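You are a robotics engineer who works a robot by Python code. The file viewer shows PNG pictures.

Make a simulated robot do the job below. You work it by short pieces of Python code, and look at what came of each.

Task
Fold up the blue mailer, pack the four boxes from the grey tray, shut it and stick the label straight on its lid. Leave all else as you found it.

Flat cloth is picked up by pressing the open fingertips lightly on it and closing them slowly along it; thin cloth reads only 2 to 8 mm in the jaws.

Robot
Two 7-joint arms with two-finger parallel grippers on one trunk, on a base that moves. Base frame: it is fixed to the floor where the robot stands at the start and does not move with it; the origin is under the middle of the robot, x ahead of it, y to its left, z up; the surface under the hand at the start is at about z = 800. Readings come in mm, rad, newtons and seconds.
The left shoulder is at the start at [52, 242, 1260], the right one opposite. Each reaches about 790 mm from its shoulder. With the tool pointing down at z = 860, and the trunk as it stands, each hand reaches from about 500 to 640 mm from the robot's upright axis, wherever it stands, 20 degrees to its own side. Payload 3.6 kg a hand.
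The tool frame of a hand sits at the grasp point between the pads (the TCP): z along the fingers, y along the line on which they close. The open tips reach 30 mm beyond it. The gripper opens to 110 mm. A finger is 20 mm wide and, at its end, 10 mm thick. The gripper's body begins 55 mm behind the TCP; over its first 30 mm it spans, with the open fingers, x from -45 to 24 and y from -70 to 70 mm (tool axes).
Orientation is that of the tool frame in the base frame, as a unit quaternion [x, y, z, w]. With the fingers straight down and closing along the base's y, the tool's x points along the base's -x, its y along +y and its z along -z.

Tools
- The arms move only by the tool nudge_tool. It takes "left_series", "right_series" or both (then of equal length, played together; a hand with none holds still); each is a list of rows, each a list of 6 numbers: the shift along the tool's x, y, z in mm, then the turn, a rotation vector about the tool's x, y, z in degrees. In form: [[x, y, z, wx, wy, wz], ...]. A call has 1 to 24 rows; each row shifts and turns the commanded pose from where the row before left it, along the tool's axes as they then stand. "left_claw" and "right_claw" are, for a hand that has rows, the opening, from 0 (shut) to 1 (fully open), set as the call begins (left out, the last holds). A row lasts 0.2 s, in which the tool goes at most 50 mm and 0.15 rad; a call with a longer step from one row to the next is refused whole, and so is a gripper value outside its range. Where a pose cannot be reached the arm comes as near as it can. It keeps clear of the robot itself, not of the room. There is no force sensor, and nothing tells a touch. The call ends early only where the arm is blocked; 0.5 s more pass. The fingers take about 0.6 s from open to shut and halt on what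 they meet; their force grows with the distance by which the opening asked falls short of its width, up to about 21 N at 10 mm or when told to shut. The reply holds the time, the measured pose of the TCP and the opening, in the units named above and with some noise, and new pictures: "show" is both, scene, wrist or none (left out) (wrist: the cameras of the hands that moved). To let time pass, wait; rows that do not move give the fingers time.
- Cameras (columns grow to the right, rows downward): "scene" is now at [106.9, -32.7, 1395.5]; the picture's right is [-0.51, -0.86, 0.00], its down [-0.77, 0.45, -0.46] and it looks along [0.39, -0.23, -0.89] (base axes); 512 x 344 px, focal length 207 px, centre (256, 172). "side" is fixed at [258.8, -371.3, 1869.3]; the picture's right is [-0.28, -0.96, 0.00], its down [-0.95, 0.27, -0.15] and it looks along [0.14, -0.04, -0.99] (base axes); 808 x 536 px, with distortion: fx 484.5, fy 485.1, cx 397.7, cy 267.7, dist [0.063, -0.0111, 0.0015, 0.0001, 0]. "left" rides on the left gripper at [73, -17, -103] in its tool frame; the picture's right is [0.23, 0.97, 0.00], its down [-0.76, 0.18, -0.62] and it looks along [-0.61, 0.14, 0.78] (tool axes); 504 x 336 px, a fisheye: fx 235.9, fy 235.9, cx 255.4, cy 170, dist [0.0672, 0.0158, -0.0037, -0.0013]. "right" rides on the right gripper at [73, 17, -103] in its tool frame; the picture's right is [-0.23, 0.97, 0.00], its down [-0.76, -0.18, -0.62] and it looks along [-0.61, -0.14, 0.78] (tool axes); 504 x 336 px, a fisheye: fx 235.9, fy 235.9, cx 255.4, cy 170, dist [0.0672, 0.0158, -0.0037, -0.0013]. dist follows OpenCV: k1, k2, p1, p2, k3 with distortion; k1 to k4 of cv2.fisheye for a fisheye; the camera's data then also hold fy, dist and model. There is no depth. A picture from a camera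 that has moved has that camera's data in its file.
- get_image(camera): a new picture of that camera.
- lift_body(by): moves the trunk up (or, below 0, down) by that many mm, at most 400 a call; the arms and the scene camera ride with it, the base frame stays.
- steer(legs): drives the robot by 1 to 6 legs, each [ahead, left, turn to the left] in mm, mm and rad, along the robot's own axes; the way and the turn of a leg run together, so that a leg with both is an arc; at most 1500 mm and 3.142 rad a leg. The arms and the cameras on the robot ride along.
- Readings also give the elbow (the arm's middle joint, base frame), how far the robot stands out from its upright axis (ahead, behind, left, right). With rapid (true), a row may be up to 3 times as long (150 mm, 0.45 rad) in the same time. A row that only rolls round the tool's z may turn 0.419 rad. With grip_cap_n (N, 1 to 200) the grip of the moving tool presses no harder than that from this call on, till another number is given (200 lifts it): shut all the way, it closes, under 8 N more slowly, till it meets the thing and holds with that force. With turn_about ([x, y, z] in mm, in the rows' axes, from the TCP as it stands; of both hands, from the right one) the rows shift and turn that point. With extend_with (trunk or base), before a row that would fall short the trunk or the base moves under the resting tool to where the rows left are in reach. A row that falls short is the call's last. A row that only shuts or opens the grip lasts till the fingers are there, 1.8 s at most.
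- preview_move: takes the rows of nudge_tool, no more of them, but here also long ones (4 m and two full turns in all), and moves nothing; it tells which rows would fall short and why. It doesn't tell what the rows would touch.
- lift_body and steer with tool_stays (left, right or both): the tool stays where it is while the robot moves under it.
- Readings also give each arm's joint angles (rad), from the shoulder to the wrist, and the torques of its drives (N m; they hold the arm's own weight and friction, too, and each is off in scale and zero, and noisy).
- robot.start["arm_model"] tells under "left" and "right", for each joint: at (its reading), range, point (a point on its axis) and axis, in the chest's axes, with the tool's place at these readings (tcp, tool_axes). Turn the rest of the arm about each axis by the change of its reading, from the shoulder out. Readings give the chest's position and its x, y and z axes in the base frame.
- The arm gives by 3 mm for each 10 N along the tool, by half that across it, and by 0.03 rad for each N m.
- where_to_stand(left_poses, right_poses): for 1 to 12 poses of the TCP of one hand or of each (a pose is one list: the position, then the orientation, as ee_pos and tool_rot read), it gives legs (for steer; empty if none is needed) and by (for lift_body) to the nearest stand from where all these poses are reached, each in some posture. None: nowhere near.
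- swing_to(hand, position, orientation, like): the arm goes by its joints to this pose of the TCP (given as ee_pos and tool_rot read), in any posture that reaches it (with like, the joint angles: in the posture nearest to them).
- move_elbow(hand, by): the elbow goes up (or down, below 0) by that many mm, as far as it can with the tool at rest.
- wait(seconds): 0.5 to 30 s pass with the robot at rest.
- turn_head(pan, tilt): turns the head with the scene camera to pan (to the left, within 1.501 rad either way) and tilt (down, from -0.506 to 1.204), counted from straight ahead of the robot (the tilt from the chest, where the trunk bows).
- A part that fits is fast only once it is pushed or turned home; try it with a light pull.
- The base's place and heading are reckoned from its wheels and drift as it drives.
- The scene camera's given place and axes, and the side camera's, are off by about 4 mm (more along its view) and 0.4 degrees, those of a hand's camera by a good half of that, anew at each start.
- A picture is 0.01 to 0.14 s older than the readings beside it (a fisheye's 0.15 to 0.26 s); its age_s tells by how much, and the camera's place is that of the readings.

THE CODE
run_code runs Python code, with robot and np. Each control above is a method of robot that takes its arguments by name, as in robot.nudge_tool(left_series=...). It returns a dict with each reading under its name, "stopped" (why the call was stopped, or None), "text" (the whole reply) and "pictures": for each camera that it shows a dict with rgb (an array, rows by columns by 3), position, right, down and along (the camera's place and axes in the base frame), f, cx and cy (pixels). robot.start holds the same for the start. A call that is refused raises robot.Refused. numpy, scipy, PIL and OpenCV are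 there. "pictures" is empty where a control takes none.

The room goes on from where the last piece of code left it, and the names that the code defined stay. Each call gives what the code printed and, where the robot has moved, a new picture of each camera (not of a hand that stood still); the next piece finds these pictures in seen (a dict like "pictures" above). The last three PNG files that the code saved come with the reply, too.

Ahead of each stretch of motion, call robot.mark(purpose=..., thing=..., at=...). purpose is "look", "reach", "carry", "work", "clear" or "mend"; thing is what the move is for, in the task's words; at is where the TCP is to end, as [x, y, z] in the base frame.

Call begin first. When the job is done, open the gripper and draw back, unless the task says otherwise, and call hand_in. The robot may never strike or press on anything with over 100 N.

Request:
begin()

```text
The code runs in /workdir/runs/start0.
clock: 0.0
left_ee_pos: [406.1, -69.8, 962.7]
left_tool_rot: [0.001, 1.0, 0.0, 0.0]
left_gripper_width: 110.2
left_joint angles: [1.208, -0.009, -1.386, 1.478, 1.817, -2.098, 2.129]
left_joint torques: [13.96, -2.25, 6.06, 1.53, 0.12, -0.06, -0.07]
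left_elbow: [337.0, 210.9, 1126.0]
right_ee_pos: [332.1, -463.1, 1041.5]
right_tool_rot: [0.0, 1.0, 0.0, -0.001]
right_gripper_width: 110.0
right_joint angles: [-0.024, 2.025, -0.323, 2.066, 2.124, -1.157, 0.691]
right_joint torques: [7.71, 12.3, 4.53, -1.69, 0.05, 0.03, 0.09]
right_elbow: [95.0, -525.1, 1383.0]
trunk travel left (down, up): [-375.0, 388.0]
robot x, y, heading: [3.5, -0.4, 0.002]
stands out: [464.0, 270.0, 297.0, 599.0]
chest position: [32.4, -0.1, 1261.9]
chest axes: [[0.996, 0.0, -0.0891], [0.0, 1.0, 0.0002], [0.0891, -0.0002, 0.996]]
head pan, tilt: [-0.531, 1.096]
at 0 s; pictures: scene, right, left, side
```

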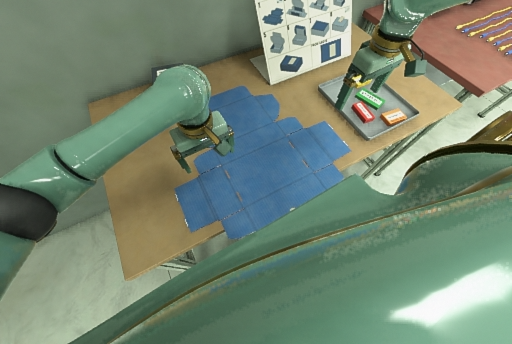

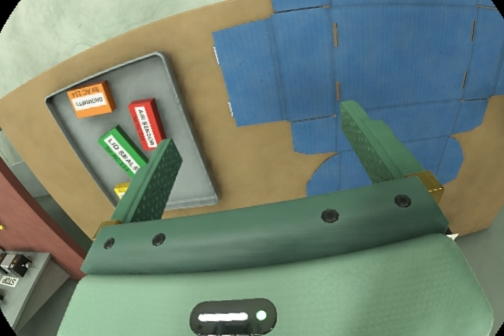

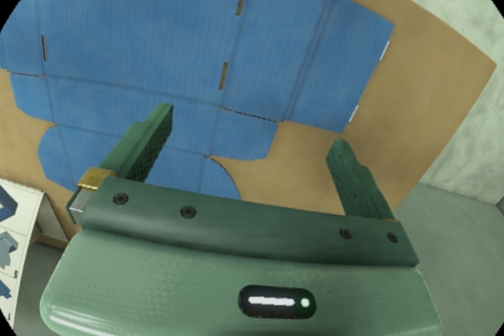

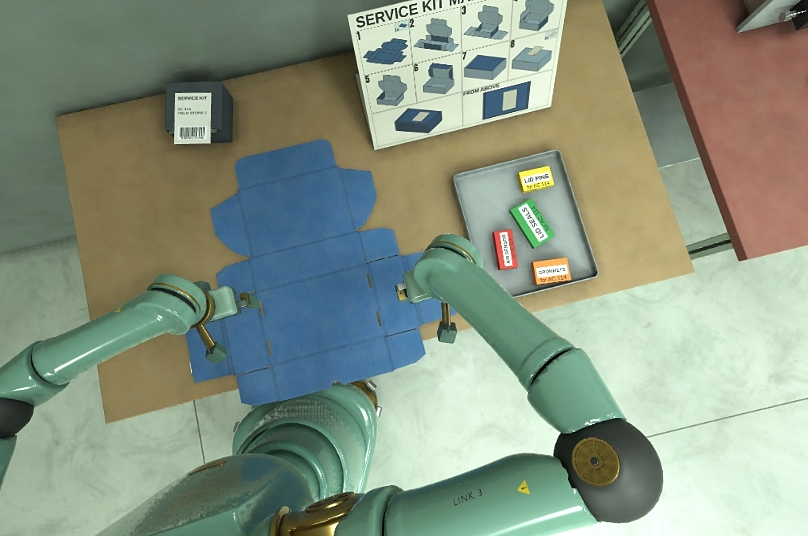

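```python
from PIL import Image
import cv2, json, os
print(robot.start.keys())
print(os.listdir('.'))
for k,v in robot.start['pictures'].items():
    print(k,{a:(b if a!='rgb' else b.shape) for a,b in v.items()})
print(robot.start['arm_model'])
def crop(img,box,s,name):
    x0,y0,x1,y1=box
    im=cv2.resize(img[y0:y1,x0:x1],None,fx=s,fy=s,interpolation=cv2.INTER_CUBIC)
    Image.fromarray(im).save(name)
P=robot.start['pictures']
crop(P['side']['rgb'],(330,0,590,160),5,'a.png')
crop(P['side']['rgb'],(150,120,470,420),4,'b.png')
crop(P['scene']['rgb'],(150,0,430,250),4,'c.png')
```

```text
dict_keys(['stopped', 'text', 'clock', 'left_ee_pos', 'left_tool_rot', 'left_gripper_width', 'left_joint angles', 'left_joint torques', 'left_elbow', 'right_ee_pos', 'right_tool_rot', 'right_gripper_width', 'right_joint angles', 'right_joint torques', 'right_elbow', 'trunk travel left (down, up)', 'robot x, y, heading', 'stands out', 'chest position', 'chest axes', 'head pan, tilt', 'pictures', 'arm_model'])
['now.json', '.link', '.new', '.mark', '.shown', 'printed.txt', 'pics']
scene {'position': array([ 106.9,  -32.7, 1395.5]), 'right': array([-0.5067, -0.8621,  0.    ]), 'down': array([-0.7669,  0.4508, -0.4569]), 'along': array([ 0.3939, -0.2315, -0.8895]), 'f': 206.7, 'cx': 256.0, 'cy': 172.0, 'age_s': 0.102, 'rgb': (344, 512, 3)}
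right {'position': array([ 259.4, -447. , 1143.6]), 'right': array([2.261e-01, 9.741e-01, 7.000e-04]), 'down': array([ 0.7613, -0.1771,  0.6238]), 'along': array([ 0.6077, -0.1405, -0.7816]), 'f': 235.9, 'cx': 255.4, 'cy': 170.0, 'fy': 235.9, 'dist': array([ 0.0672,  0.0158, -0.0037, -0.0013]), 'model': 'fisheye', 'age_s': 0.217, 'rgb': (336, 504, 3)}
left {'position': array([ 332.1,  -88.2, 1064. ]), 'right': array([-2.271e-01,  9.738e-01, -8.000e-04]), 'down': array([0.7621, 0.1782, 0.6225]), 'along': array([ 0.6063,  0.1407, -0.7826]), 'f': 235.9, 'cx': 255.4, 'cy': 170.0, 'fy': 235.9, 'dist': array([ 0.0672,  0.0158, -0.0037, -0.0013]), 'model': 'fisheye', 'age_s': 0.219, 'rgb': (336, 504, 3)}
side {'position': array([ 258.8, -371.3, 1869.3]), 'right': array([-0.2781, -0.9606,  0.    ]), 'down': array([-0.9496,  0.2749, -0.1506]), 'along': array([ 0.1446, -0.0419, -0.9886]), 'f': 484.5, 'cx': 397.7, 'cy': 267.7, 'fy': 485.1, 'dist': array([ 0.063 , -0.0111,  0.0015,  0.0001,  0.    ]), 'model': 'radial', 'age_s': 0.079, 'rgb': (536, 808, 3)}
{'left': {'at': [1.20847, -0.00855, -1.38649, 1.47864, 1.81619, -2.09806, 2.13], 'range': [[-1.15192, 2.96706], [-0.40143, 2.56563], [-2.56563, 2.56563], [0.03491, 2.51327], [-2.86234, 2.86234], [-2.86234, 2.86234], [-3.00197, 3.00197]], 'point': [[19.5, 174.0, 0.2], [19.5, 242.0, 0.2], [107.0, 241.2, -33.0], [312.9, 210.7, -105.2], [353.1, 122.8, -102.9], [381.0, -69.1, -75.3], [385.9, -69.1, -130.1]], 'axis': [[0.0, -1.0, 0.0002], [0.3541, 0.0002, 0.9352], [-0.9352, 0.0086, 0.3541], [-0.3495, -0.1835, -0.9188], [-0.1428, 0.9796, -0.1413], [-0.7757, 0.4598, 0.4323], [-0.0893, 0.0008, 0.996]], 'slides': [False, False, False, False, False, False, False], 'tcp': [398.0, -69.2, -264.5], 'tool_axes': [[-0.996, 0.0, -0.0893], [0.0001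, 1.0, -0.0008], [0.0893, -0.0008, -0.996]]}, 'right': {'at': [-0.02496, 2.02528, -0.32289, 2.06717, 2.12424, -1.15628, 0.69115], 'range': [[-1.15192, 2.96706], [-0.40143, 2.56563], [-2.56563, 2.56563], [0.03491, 2.51327], [-2.86234, 2.86234], [-2.86234, 2.86234], [-3.00197, 3.00197]], 'point': [[19.5, -173.4, 0.3], [19.5, -241.4, 0.3], [20.5, -325.5, 41.4], [50.3, -525.8, 128.3], [139.4, -522.6, 91.0], [300.4, -462.8, -3.0], [305.4, -462.8, -57.8]], 'axis': [[0.0, -1.0, 0.0002], [-0.9997, 0.0, 0.0246], [0.0108, -0.8984, 0.4391], [0.3382, 0.4165, 0.8439], [0.8223, 0.3053, -0.4802], [0.5945, -0.6677, -0.448], [0.09, -0.0006, -0.9959]], 'slides': [False, False, False, False, False, False, False], 'tcp': [317.5, -462.9, -192.3], 'tool_axes': [[-0.9959, 0.0003, -0.09], [0.0003, 1.0, -0.0006], [0.09, -0.0006, -0.9959]]}}
at 0 s; pictures: a.png, b.png, c.png
```

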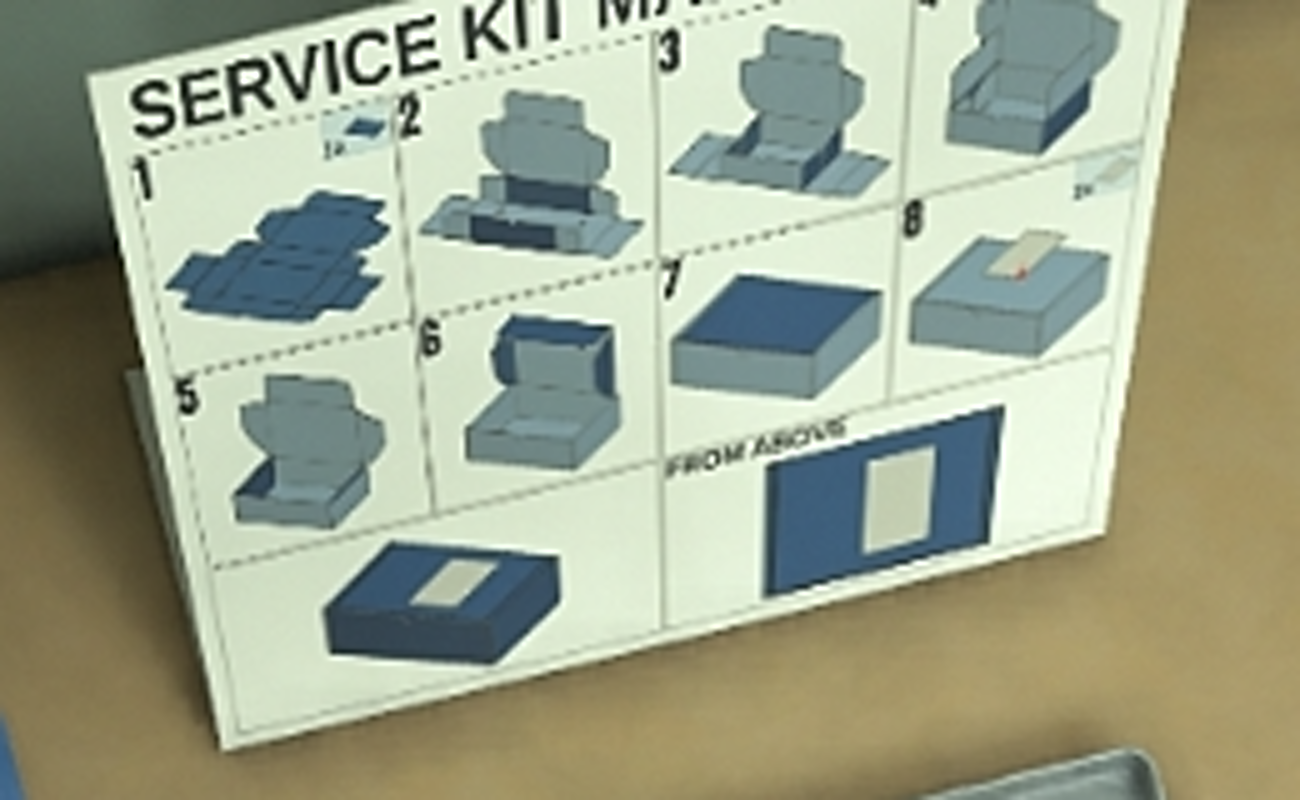

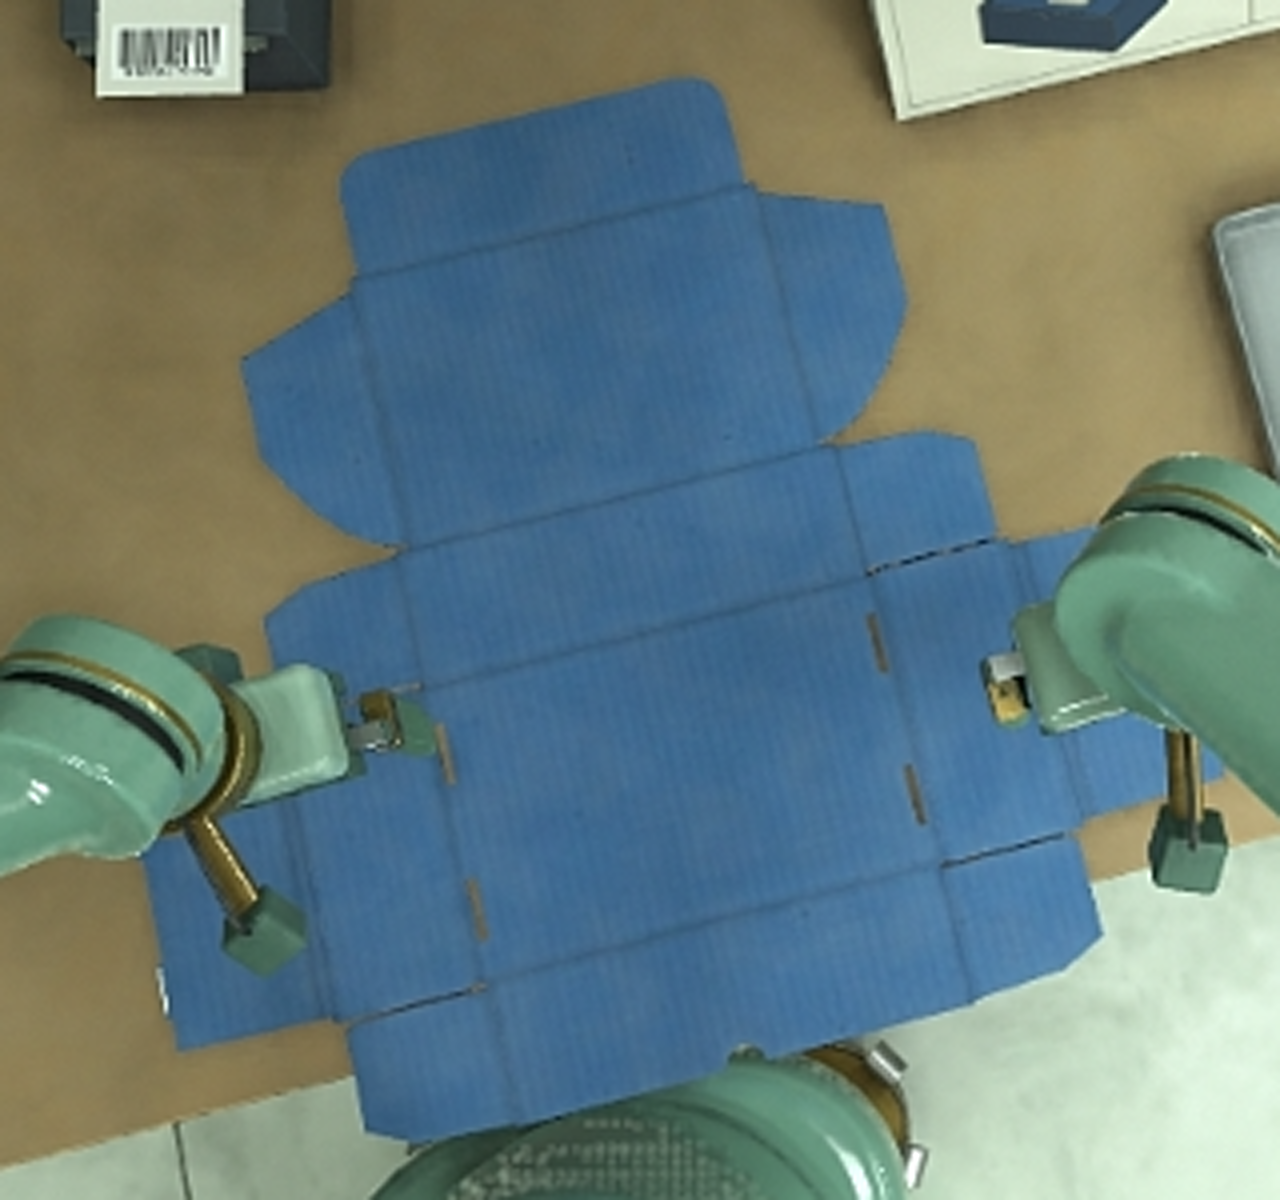

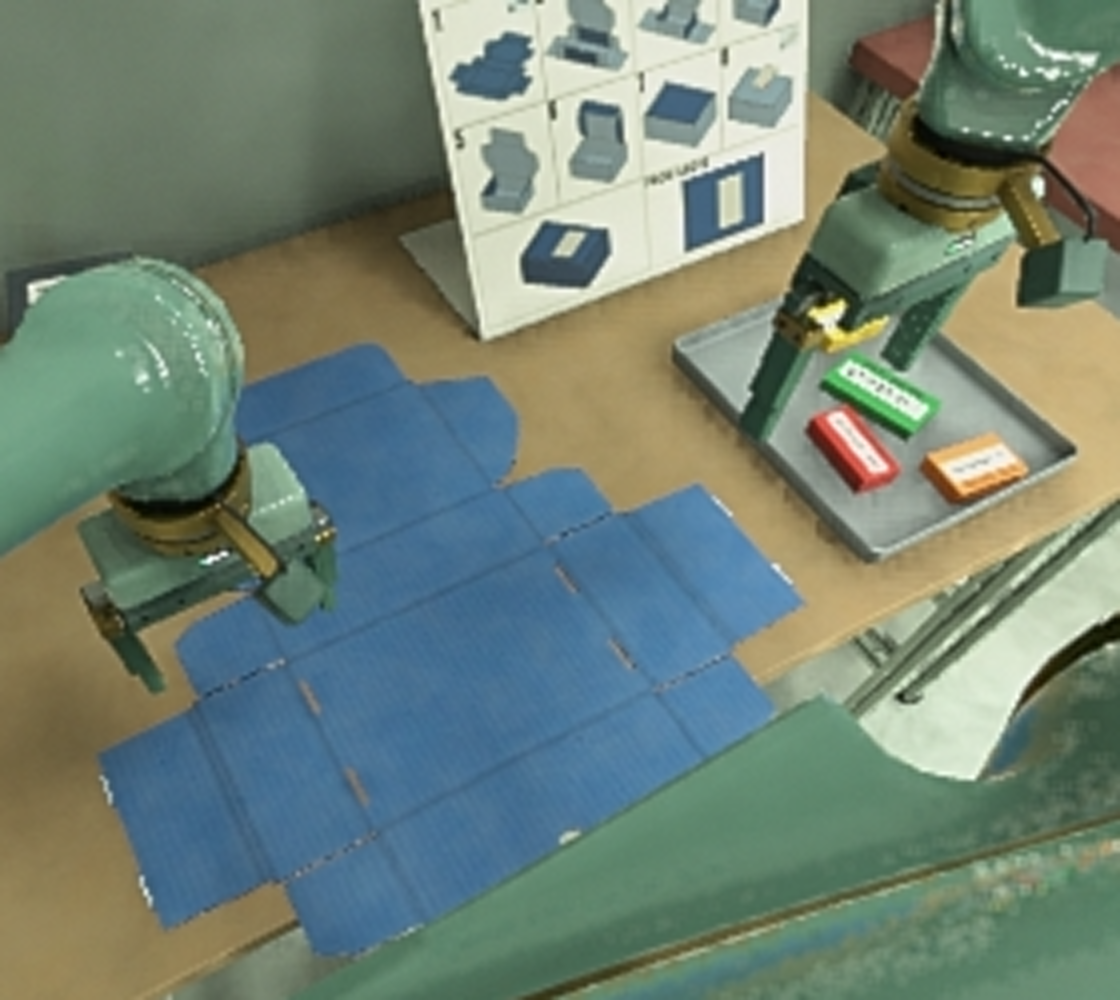

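```python
import time
def grab(cam,n=6):
    ims=[]
    for i in range(n):
        r=robot.get_image(camera=cam)
        p=r['pictures'][cam] if 'pictures' in r else r
        ims.append(p['rgb'].astype(np.float32))
    p=dict(p); p['rgb']=np.clip(np.mean(ims,0),0,255).astype(np.uint8)
    return p
def proj(c,X):
    X=np.asarray(X,float); d=X-c['position']
    x=d@c['right']; y=d@c['down']; z=d@c['along']
    m=c.get('model')
    if m=='fisheye':
        r=np.hypot(x,y); th=np.arctan2(r,z); k=c['dist']
        thd=th*(1+k[0]*th**2+k[1]*th**4+k[2]*th**6+k[3]*th**8)
        s=thd/np.maximum(r,1e-9); u=x*s; v=y*s
    else:
        u=x/z; v=y/z
        if m=='radial':
            k1,k2,p1,p2,k3=c['dist']; r2=u*u+v*v; g=1+k1*r2+k2*r2**2+k3*r2**3
            u,v=u*g+2*p1*u*v+p2*(r2+2*u*u), v*g+p1*(r2+2*v*v)+2*p2*u*v
    return np.stack([u*c['f']+c['cx'],v*c.get('fy',c['f'])+c['cy']],-1)
def ray(c,uv):
    uv=np.asarray(uv,float); m=c.get('model')
    K=np.array([[c['f'],0,c['cx']],[0,c.get('fy',c['f']),c['cy']],[0,0,1]])
    if m=='fisheye':
        a=(uv[0]-c['cx'])/c['f']; b=(uv[1]-c['cy'])/c['f']; thd=np.hypot(a,b); th=thd; k=c['dist']
        for i in range(30): th=thd/(1+k[0]*th**2+k[1]*th**4+k[2]*th**6+k[3]*th**8)
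        v=np.array([a/max(thd,1e-9)*np.sin(th),b/max(thd,1e-9)*np.sin(th),np.cos(th)])
    elif m=='radial':
        a=cv2.undistortPoints(uv.reshape(1,1,2),K,np.array(c['dist'])).ravel(); v=np.array([a[0],a[1],1])
    else: v=np.array([(uv[0]-c['cx'])/c['f'],(uv[1]-c['cy'])/c['f'],1])
    d=v[0]*c['right']+v[1]*c['down']+v[2]*c['along']
    return d/np.linalg.norm(d)
def onz(c,uv,z):
    d=ray(c,uv); return c['position']+d*(z-c['position'][2])/d[2]
def tri(*obs):
    A=np.zeros((3,3)); b=np.zeros(3)
    for c,uv in obs:
        d=ray(c,uv); M=np.eye(3)-np.outer(d,d); A+=M; b+=M@c['position']
    X=np.linalg.solve(A,b)
    return X,[float(np.linalg.norm(np.cross(X-c['position'],ray(c,uv)))) for c,uv in obs]
def rect(c,z,xr,yr,s,name=None,grid=50):
    # up = +x, left = +y
    xs=np.arange(xr[1],xr[0],-1/s); ys=np.arange(yr[1],yr[0],-1/s)
    Y,X=np.meshgrid(ys,xs); W=np.stack([X,Y,np.full_like(X,z)],-1)
    uv=proj(c,W).astype(np.float32)
    im=cv2.remap(c['rgb'],uv[...,0],uv[...,1],cv2.INTER_CUBIC)
    if grid:
        for x in range(int(np.ceil(xr[0]/grid))*grid,int(xr[1]),grid):
            r=int((xr[1]-x)*s); cv2.line(im,(0,r),(12,r),(255,255,0),1); cv2.putText(im,str(x),(14,r+4),0,0.4,(255,255,0),1)
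            for y in range(int(np.ceil(yr[0]/grid))*grid,int(yr[1]),grid):
                cv2.circle(im,(int((yr[1]-y)*s),r),1,(255,255,0),-1)
        for y in range(int(np.ceil(yr[0]/grid))*grid,int(yr[1]),grid):
            q=int((yr[1]-y)*s); cv2.putText(im,str(y),(q-14,12),0,0.4,(255,255,0),1)
    if name: Image.fromarray(im).save(name)
    return im
S0={k:grab(k) for k in ['side','scene','left','right']}
rect(S0['side'],800,(150,850),(-800,300),1.4,'a.png')
rect(S0['left'],800,(200,650),(-450,150),2,'b.png')
rect(S0['right'],800,(200,650),(-750,-100),2,'c.png')
```

```text
at 0 s; pictures: a.png, b.png, c.png
```

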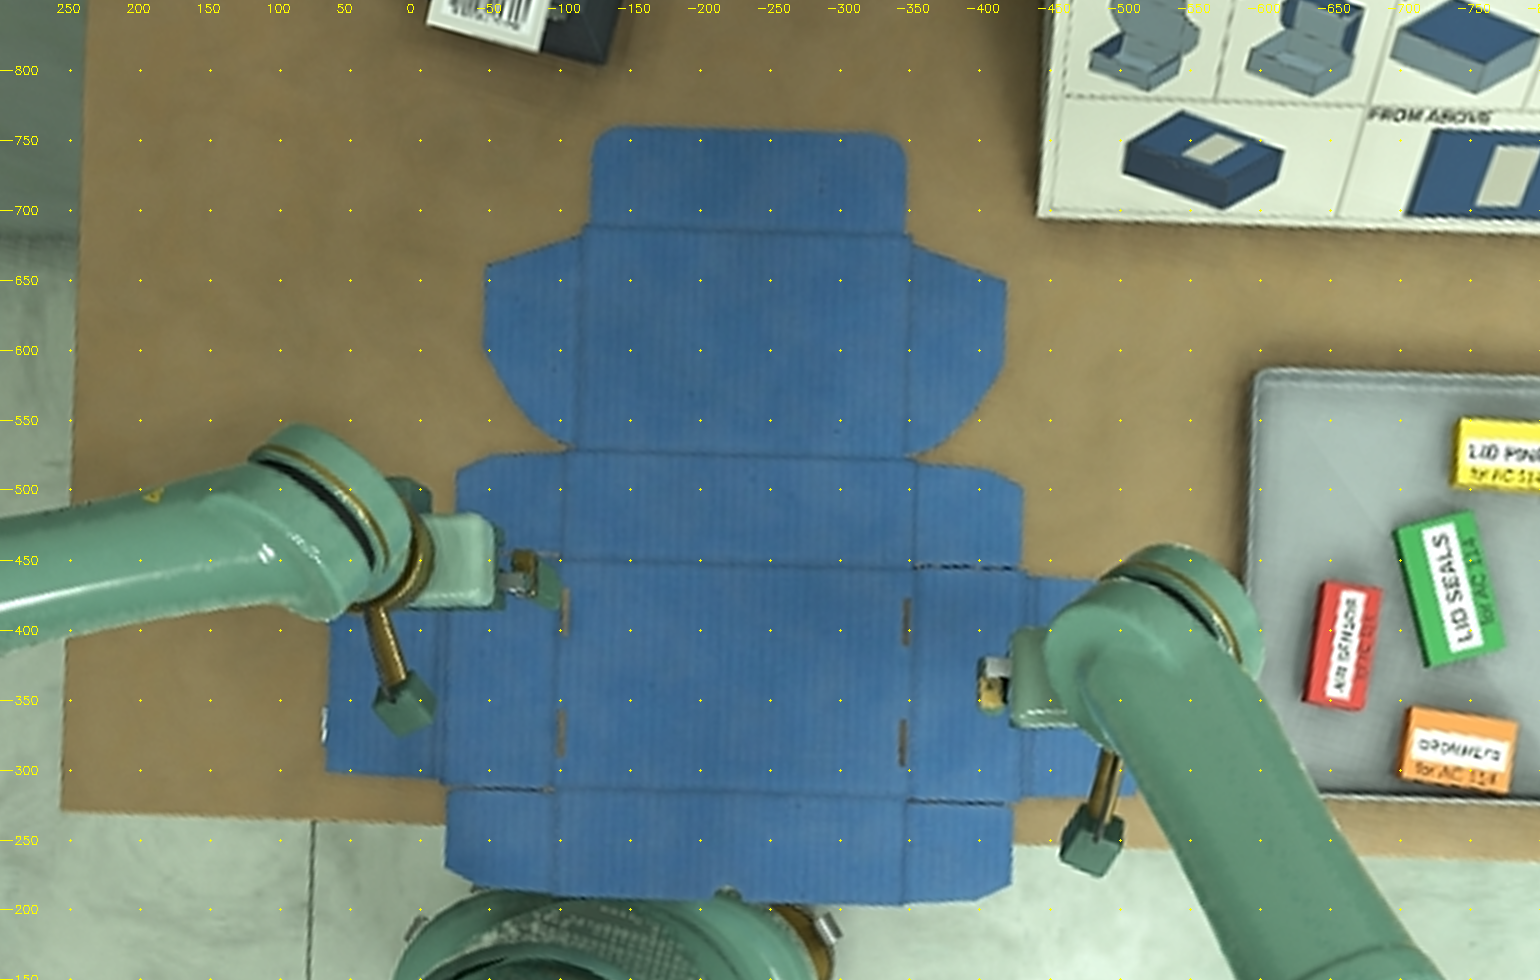

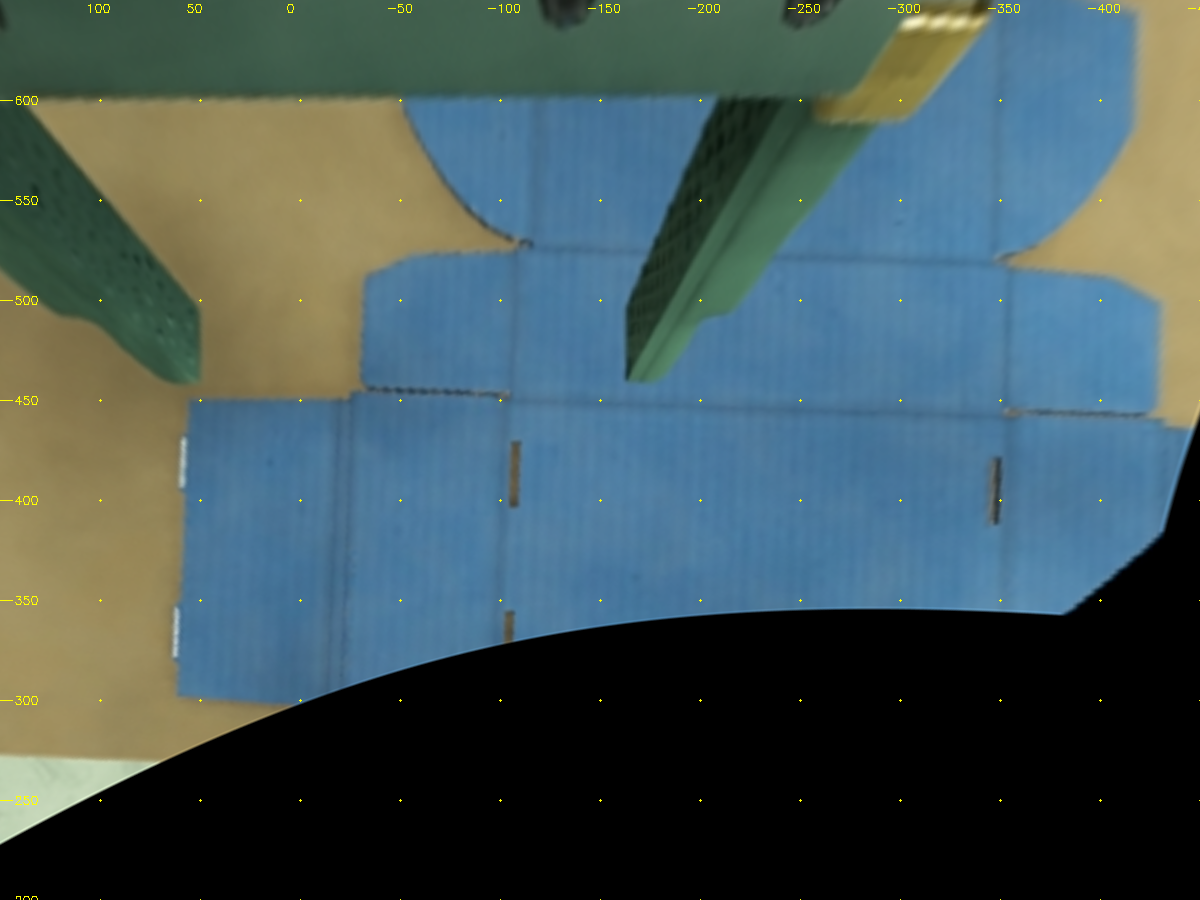

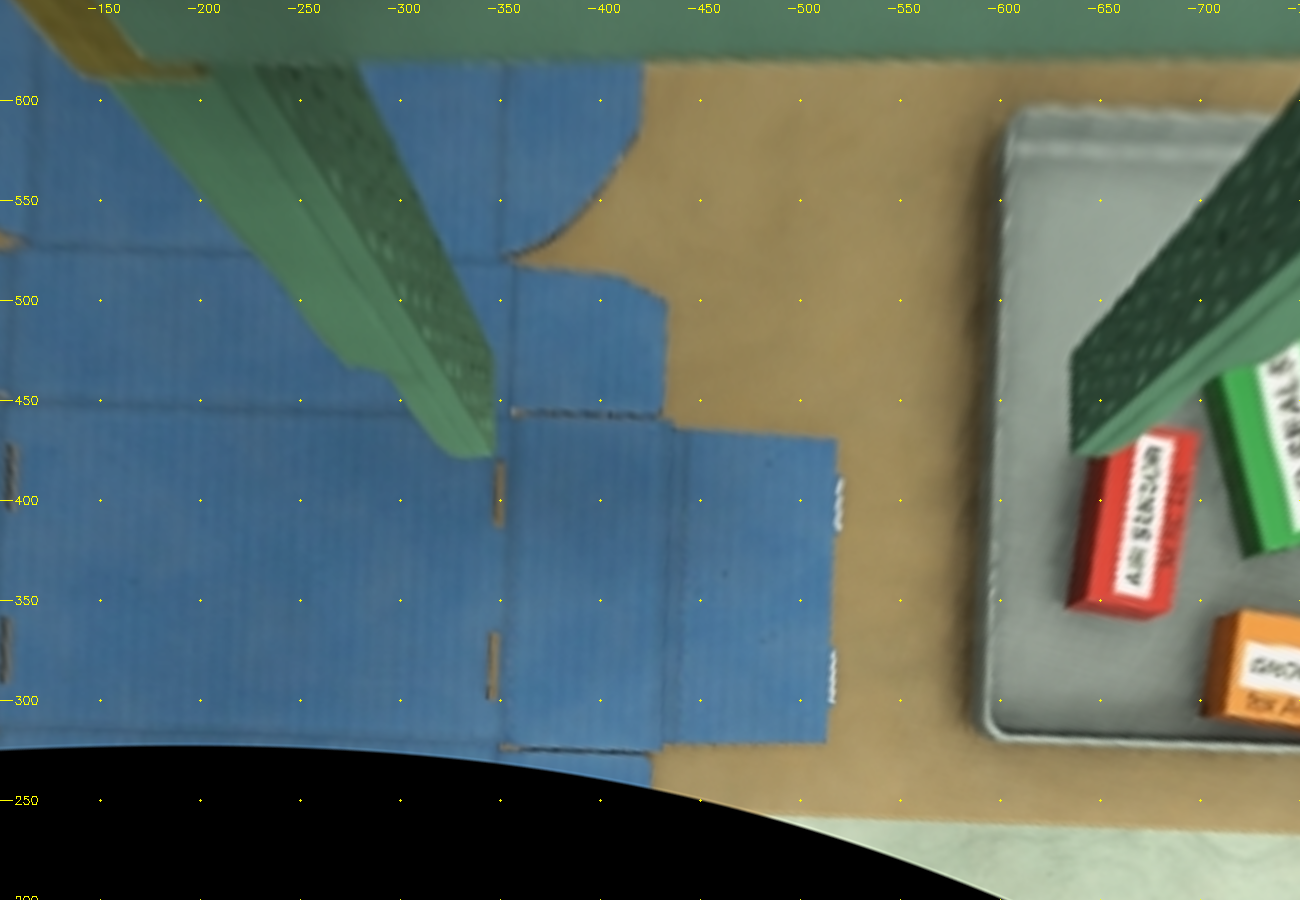

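```python
S0['side']=grab('side',16); S0['scene']=grab('scene',16)
im=S0['side']['rgb']
def crop(img,box,s,name,sharp=0):
    x0,y0,x1,y1=box
    im=cv2.resize(img[y0:y1,x0:x1],None,fx=s,fy=s,interpolation=cv2.INTER_LANCZOS4)
    if sharp:
        im=cv2.addWeighted(im,1+sharp,cv2.GaussianBlur(im,(0,0),s*0.8),-sharp,0)
    Image.fromarray(im).save(name)
crop(im,(350,0,570,115),7,'a.png',0.6)
crop(im,(145,65,255,160),9,'b.png',0.5)
crop(im,(440,140,610,305),7,'c.png',0.5)
```

```text
at 0 s; pictures: a.png, b.png, c.png
```

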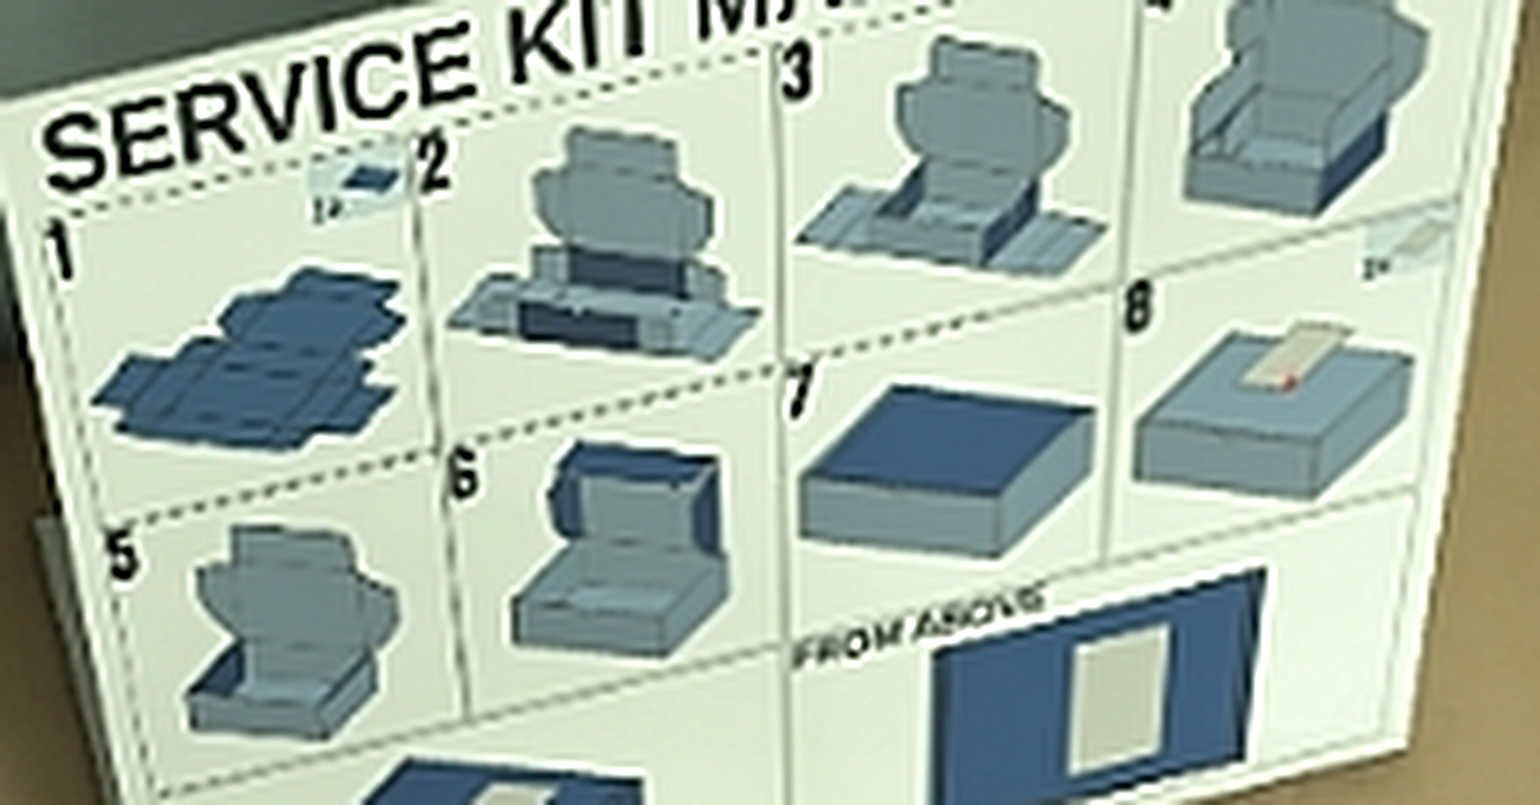

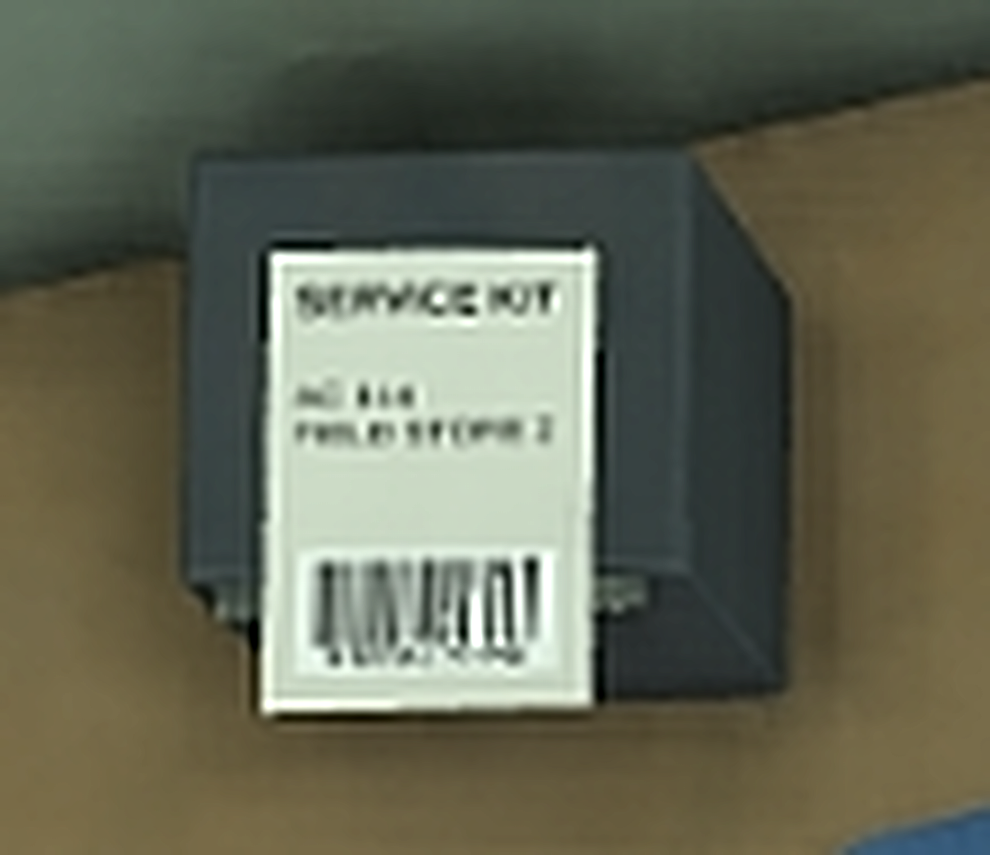

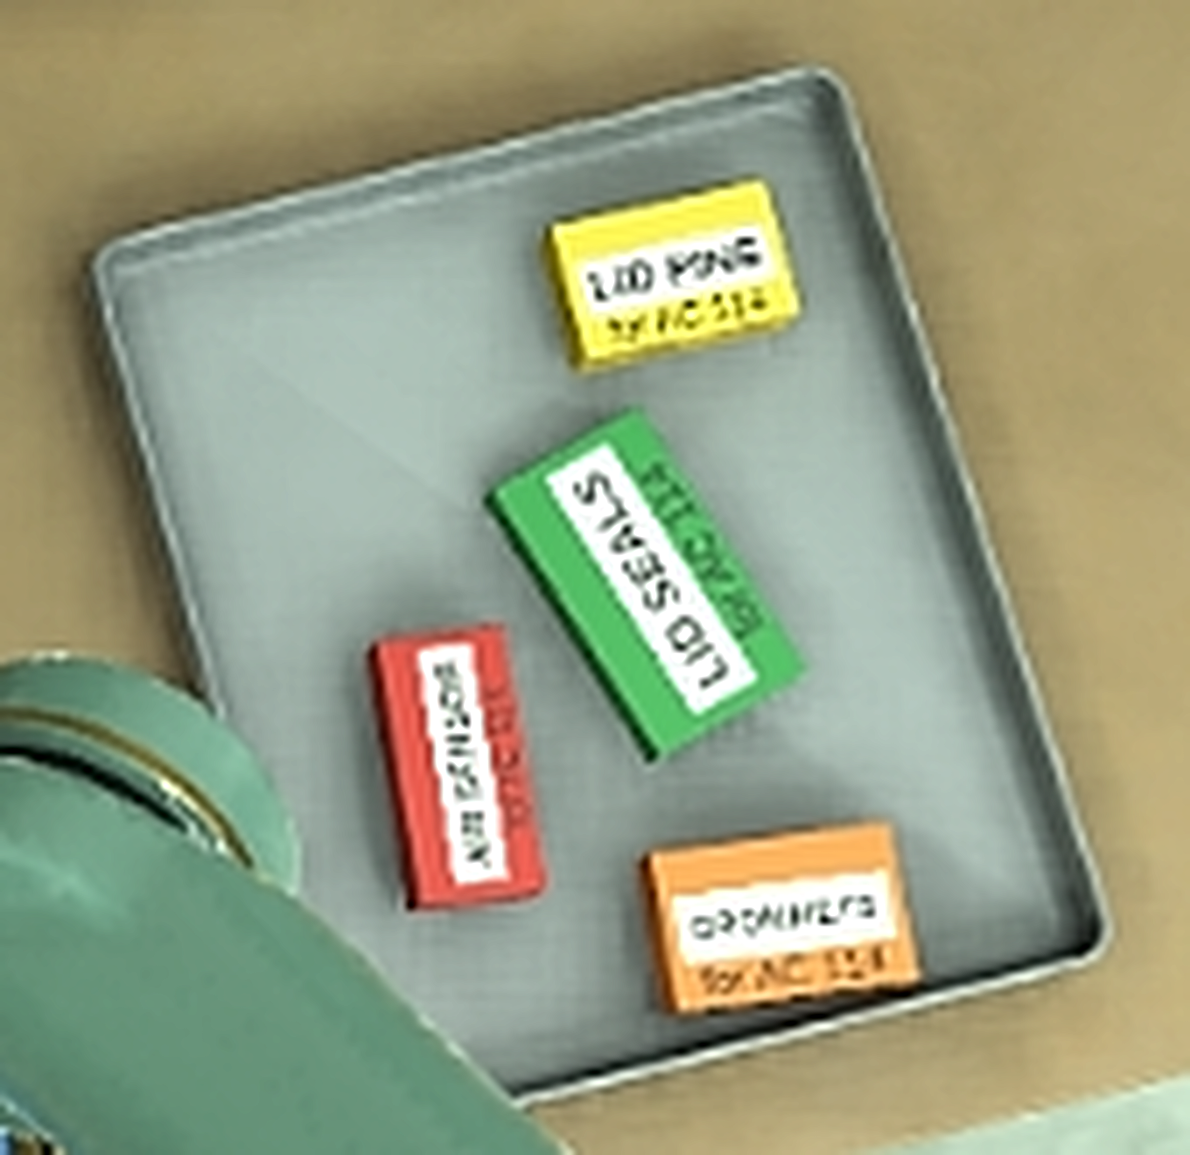

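```python
from scipy.spatial.transform import Rotation as Rot
from scipy.optimize import least_squares
AM=robot.start['arm_model']
def rodr(a,t):
    K=np.array([[0,-a[2],a[1]],[a[2],0,-a[0]],[-a[1],a[0],0]])
    return np.eye(3)+np.sin(t)*K+(1-np.cos(t))*K@K
def fk_chest(h,q,full=False):
    m=AM[h]; R=np.eye(3); t=np.zeros(3); pts=[]; axs=[]
    for i in range(7):
        a=np.array(m['axis'][i]); a=a/np.linalg.norm(a); p=np.array(m['point'][i])
        pts.append(R@p+t); axs.append(R@a)
        Ri=rodr(a,q[i]-m['at'][i]); t=R@(p-Ri@p)+t; R=R@Ri
    P=R@np.array(m['tcp'])+t; T=R@np.array(m['tool_axes']).T
    return (P,T,np.array(pts),np.array(axs)) if full else (P,T)
ST=dict(robot.start)
def chest(st): return np.array(st['chest position']),np.array(st['chest axes']).T
def fk(h,q,ch):
    P,T,pts,axs=fk_chest(h,q,True); c,C=ch
    return c+C@P,C@T,c+pts@C.T,axs@C.T
for h in ['left','right']:
    P,T,pts,axs=fk(h,ST[h+'_joint angles'],chest(ST)); print(P,ST[h+'_ee_pos']); print(pts.round(0))
print(ST['text'])
crop(S0['scene']['rgb'],(160,95,250,185),11,'a.png',0.5)
crop(S0['scene']['rgb'],(325,10,435,125),9,'b.png',0.5)
crop(S0['left']['rgb'],(40,80,460,290),3.4,'c.png',0.3)
```

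```text
[405.02325521 -69.45076443 962.92791702] [406.1, -69.8, 962.7]
[[  52.  174. 1260.]
 [  52.  242. 1260.]
 [ 136.  241. 1220.]
 [ 335.  210. 1129.]
 [ 375.  123. 1128.]
 [ 405.  -69. 1153.]
 [ 405.  -69. 1098.]]
[ 331.81551274 -463.42594933 1042.25339768] [332.1, -463.1, 1041.5]
[[  52. -174. 1260.]
 [  52. -242. 1260.]
 [  56. -326. 1301.]
 [  94. -526. 1385.]
 [ 179. -523. 1340.]
 [ 331. -463. 1232.]
 [ 332. -463. 1177.]]
clock: 0.0
left_ee_pos: [406.1, -69.8, 962.7]
left_tool_rot: [0.001, 1.0, 0.0, 0.0]
left_gripper_width: 110.2
left_joint angles: [1.208, -0.009, -1.386, 1.478, 1.817, -2.098, 2.129]
left_joint torques: [13.96, -2.25, 6.06, 1.53, 0.12, -0.06, -0.07]
left_elbow: [337.0, 210.9, 1126.0]
right_ee_pos: [332.1, -463.1, 1041.5]
right_tool_rot: [0.0, 1.0, 0.0, -0.001]
right_gripper_width: 110.0
right_joint angles: [-0.024, 2.025, -0.323, 2.066, 2.124, -1.157, 0.691]
right_joint torques: [7.71, 12.3, 4.53, -1.69, 0.05, 0.03, 0.09]
right_elbow: [95.0, -525.1, 1383.0]
trunk travel left (down, up): [-375.0, 388.0]
robot x, y, heading: [3.5, -0.4, 0.002]
stands out: [464.0, 270.0, 297.0, 599.0]
chest position: [32.4, -0.1, 1261.9]
chest axes: [[0.996, 0.0, -0.0891], [0.0, 1.0, 0.0002], [0.0891, -0.0002, 0.996]]
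head pan, tilt: [-0.531, 1.096]
at 0 s; pictures: a.png, b.png, c.png
```

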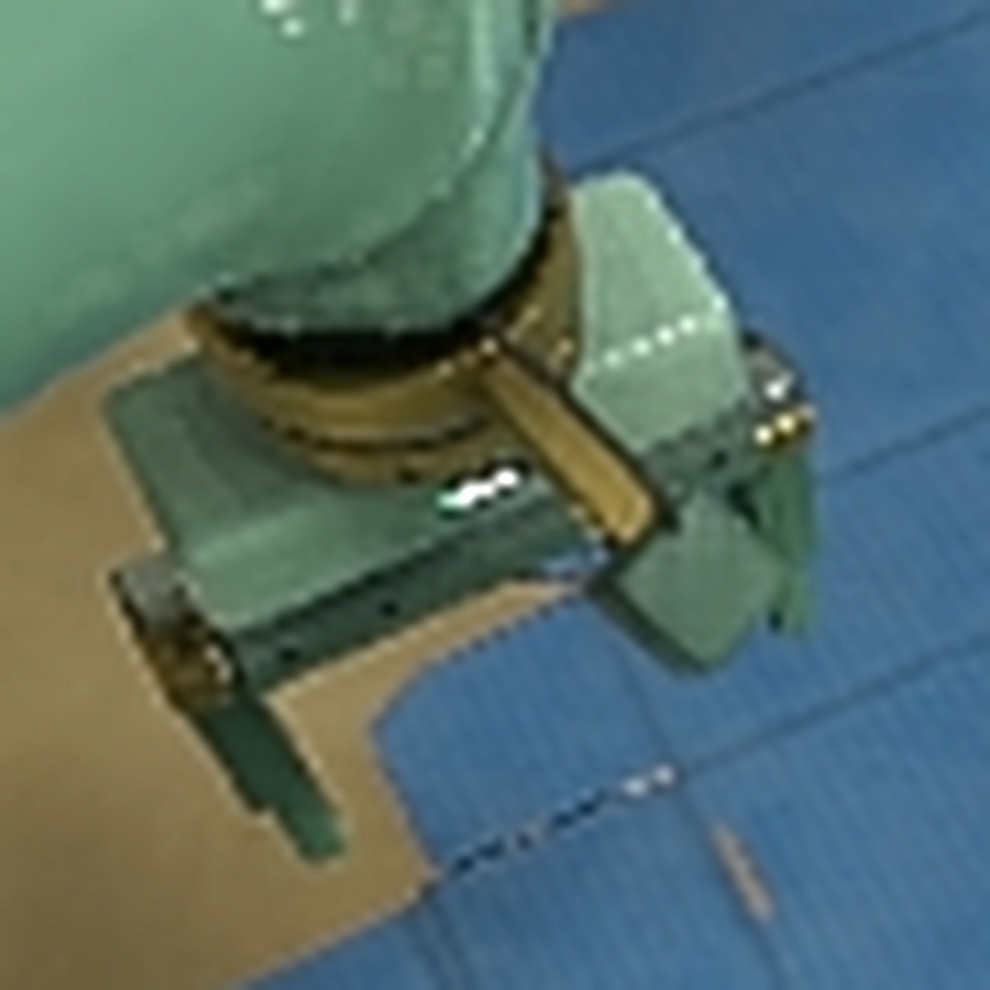

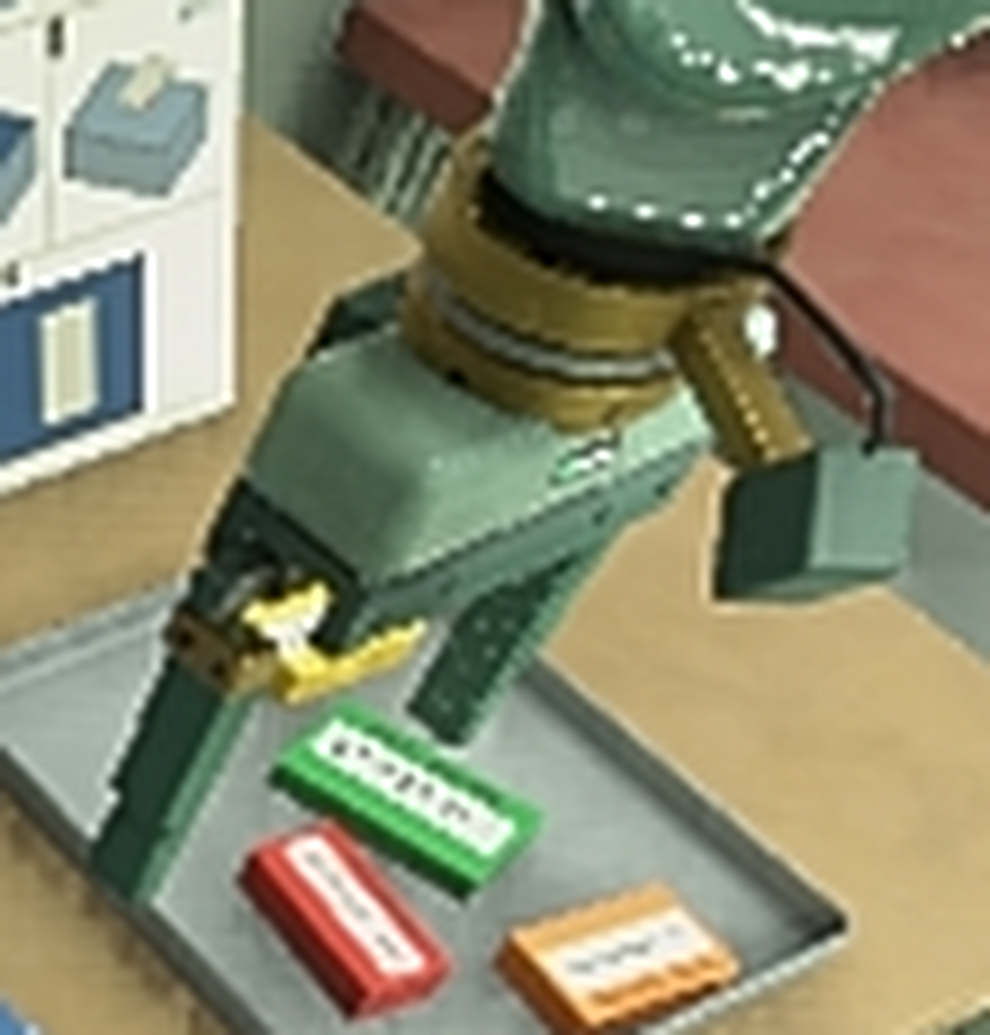

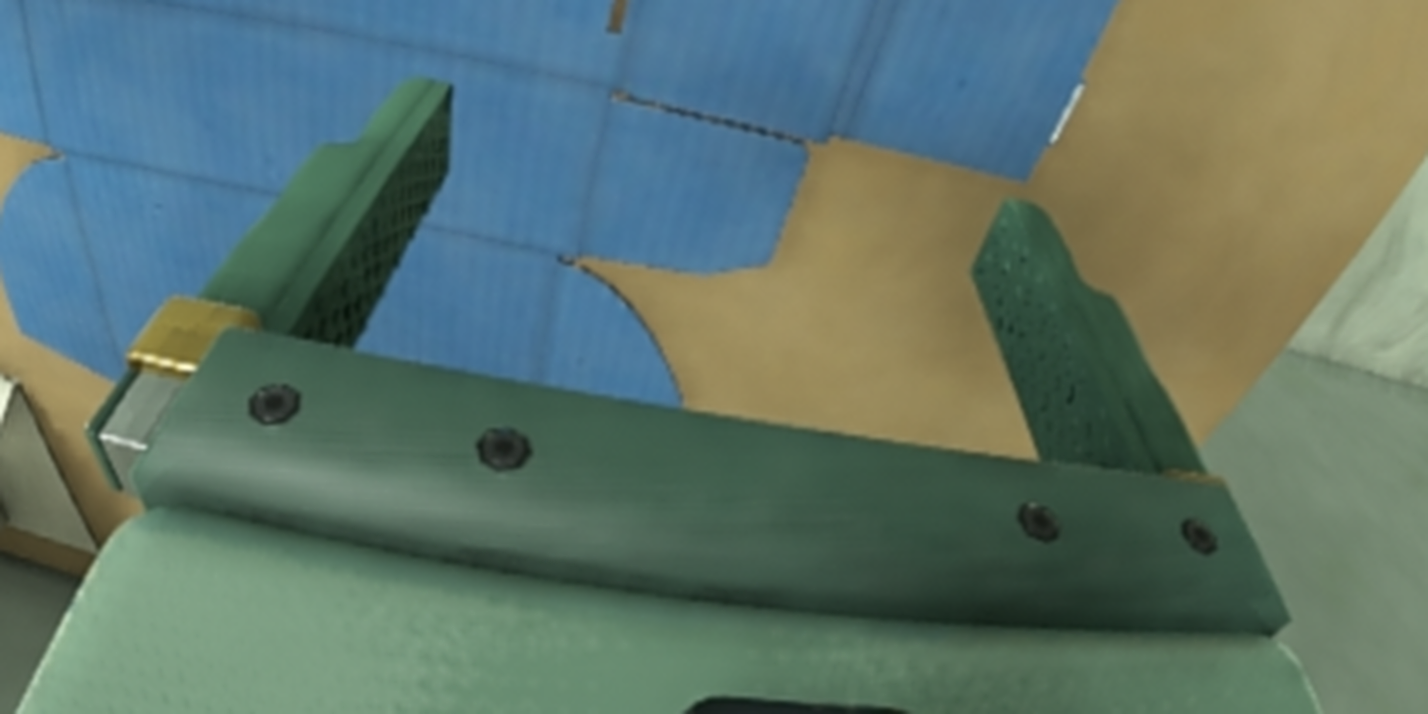

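```python
def pose(st,h): return np.array(st[h+'_ee_pos']),Rot.from_quat(st[h+'_tool_rot']).as_matrix()
def rectp(c,O,A,B,ar,br,s,name=None,grid=10,col=(255,255,0)):
    # generic plane: columns along A, rows along -B
    a=np.arange(ar[0],ar[1],1/s); b=np.arange(br[1],br[0],-1/s)
    aa,bb=np.meshgrid(a,b); W=np.asarray(O)+aa[...,None]*np.asarray(A)+bb[...,None]*np.asarray(B)
    uv=proj(c,W).astype(np.float32); im=cv2.remap(c['rgb'],uv[...,0],uv[...,1],cv2.INTER_CUBIC)
    if grid:
        for x in range(int(np.ceil(ar[0]/grid))*grid,int(ar[1]),grid):
            cv2.putText(im,str(x),(int((x-ar[0])*s)-10,12),0,0.4,col,1)
            for y in range(int(np.ceil(br[0]/grid))*grid,int(br[1]),grid):
                cv2.circle(im,(int((x-ar[0])*s),int((br[1]-y)*s)),1,col,-1)
        for y in range(int(np.ceil(br[0]/grid))*grid,int(br[1]),grid): cv2.putText(im,str(y),(2,int((br[1]-y)*s)+4),0,0.4,col,1)
    if name: Image.fromarray(im).save(name)
    return im
for k in ['left','right']: S0[k]=grab(k,12)
p,R=pose(ST,'left')
rectp(S0['left'],p+R[:,0]*10,R[:,1],R[:,2],(-90,90),(-60,45),7,'a.png')
th=np.radians(-1.7); U=np.array([np.cos(th),np.sin(th),0]); V=np.array([-np.sin(th),np.cos(th),0])
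O=np.array([365,-227,802.])
def enh(im):
    g=im.astype(np.float32); return np.clip((g-cv2.GaussianBlur(g,(0,0),25))*3+g*0.5+64,0,255).astype(np.uint8)
a=rectp(S0['left'],O,-V,U,(-300,0),(-80,180),4,grid=0); 
def gridit(im,ar,br,s,grid=20,col=(255,0,0)):
    for x in range(int(np.ceil(ar[0]/grid))*grid,int(ar[1]),grid):
        cv2.putText(im,str(x),(int((x-ar[0])*s)-10,12),0,0.4,col,1)
        for y in range(int(np.ceil(br[0]/grid))*grid,int(br[1]),grid): cv2.circle(im,(int((x-ar[0])*s),int((br[1]-y)*s)),1,col,-1)
    for y in range(int(np.ceil(br[0]/grid))*grid,int(br[1]),grid): cv2.putText(im,str(y),(2,int((br[1]-y)*s)+4),0,0.4,col,1)
    return im
Image.fromarray(gridit(enh(a),(-300,0),(-80,180),4)).save('b.png')
a=rectp(S0['right'],O,-V,U,(0,300),(-100,180),4,grid=0); Image.fromarray(gridit(enh(a),(0,300),(-100,180),4)).save('c.png')
```

```text
at 0 s; pictures: a.png, b.png, c.png
```

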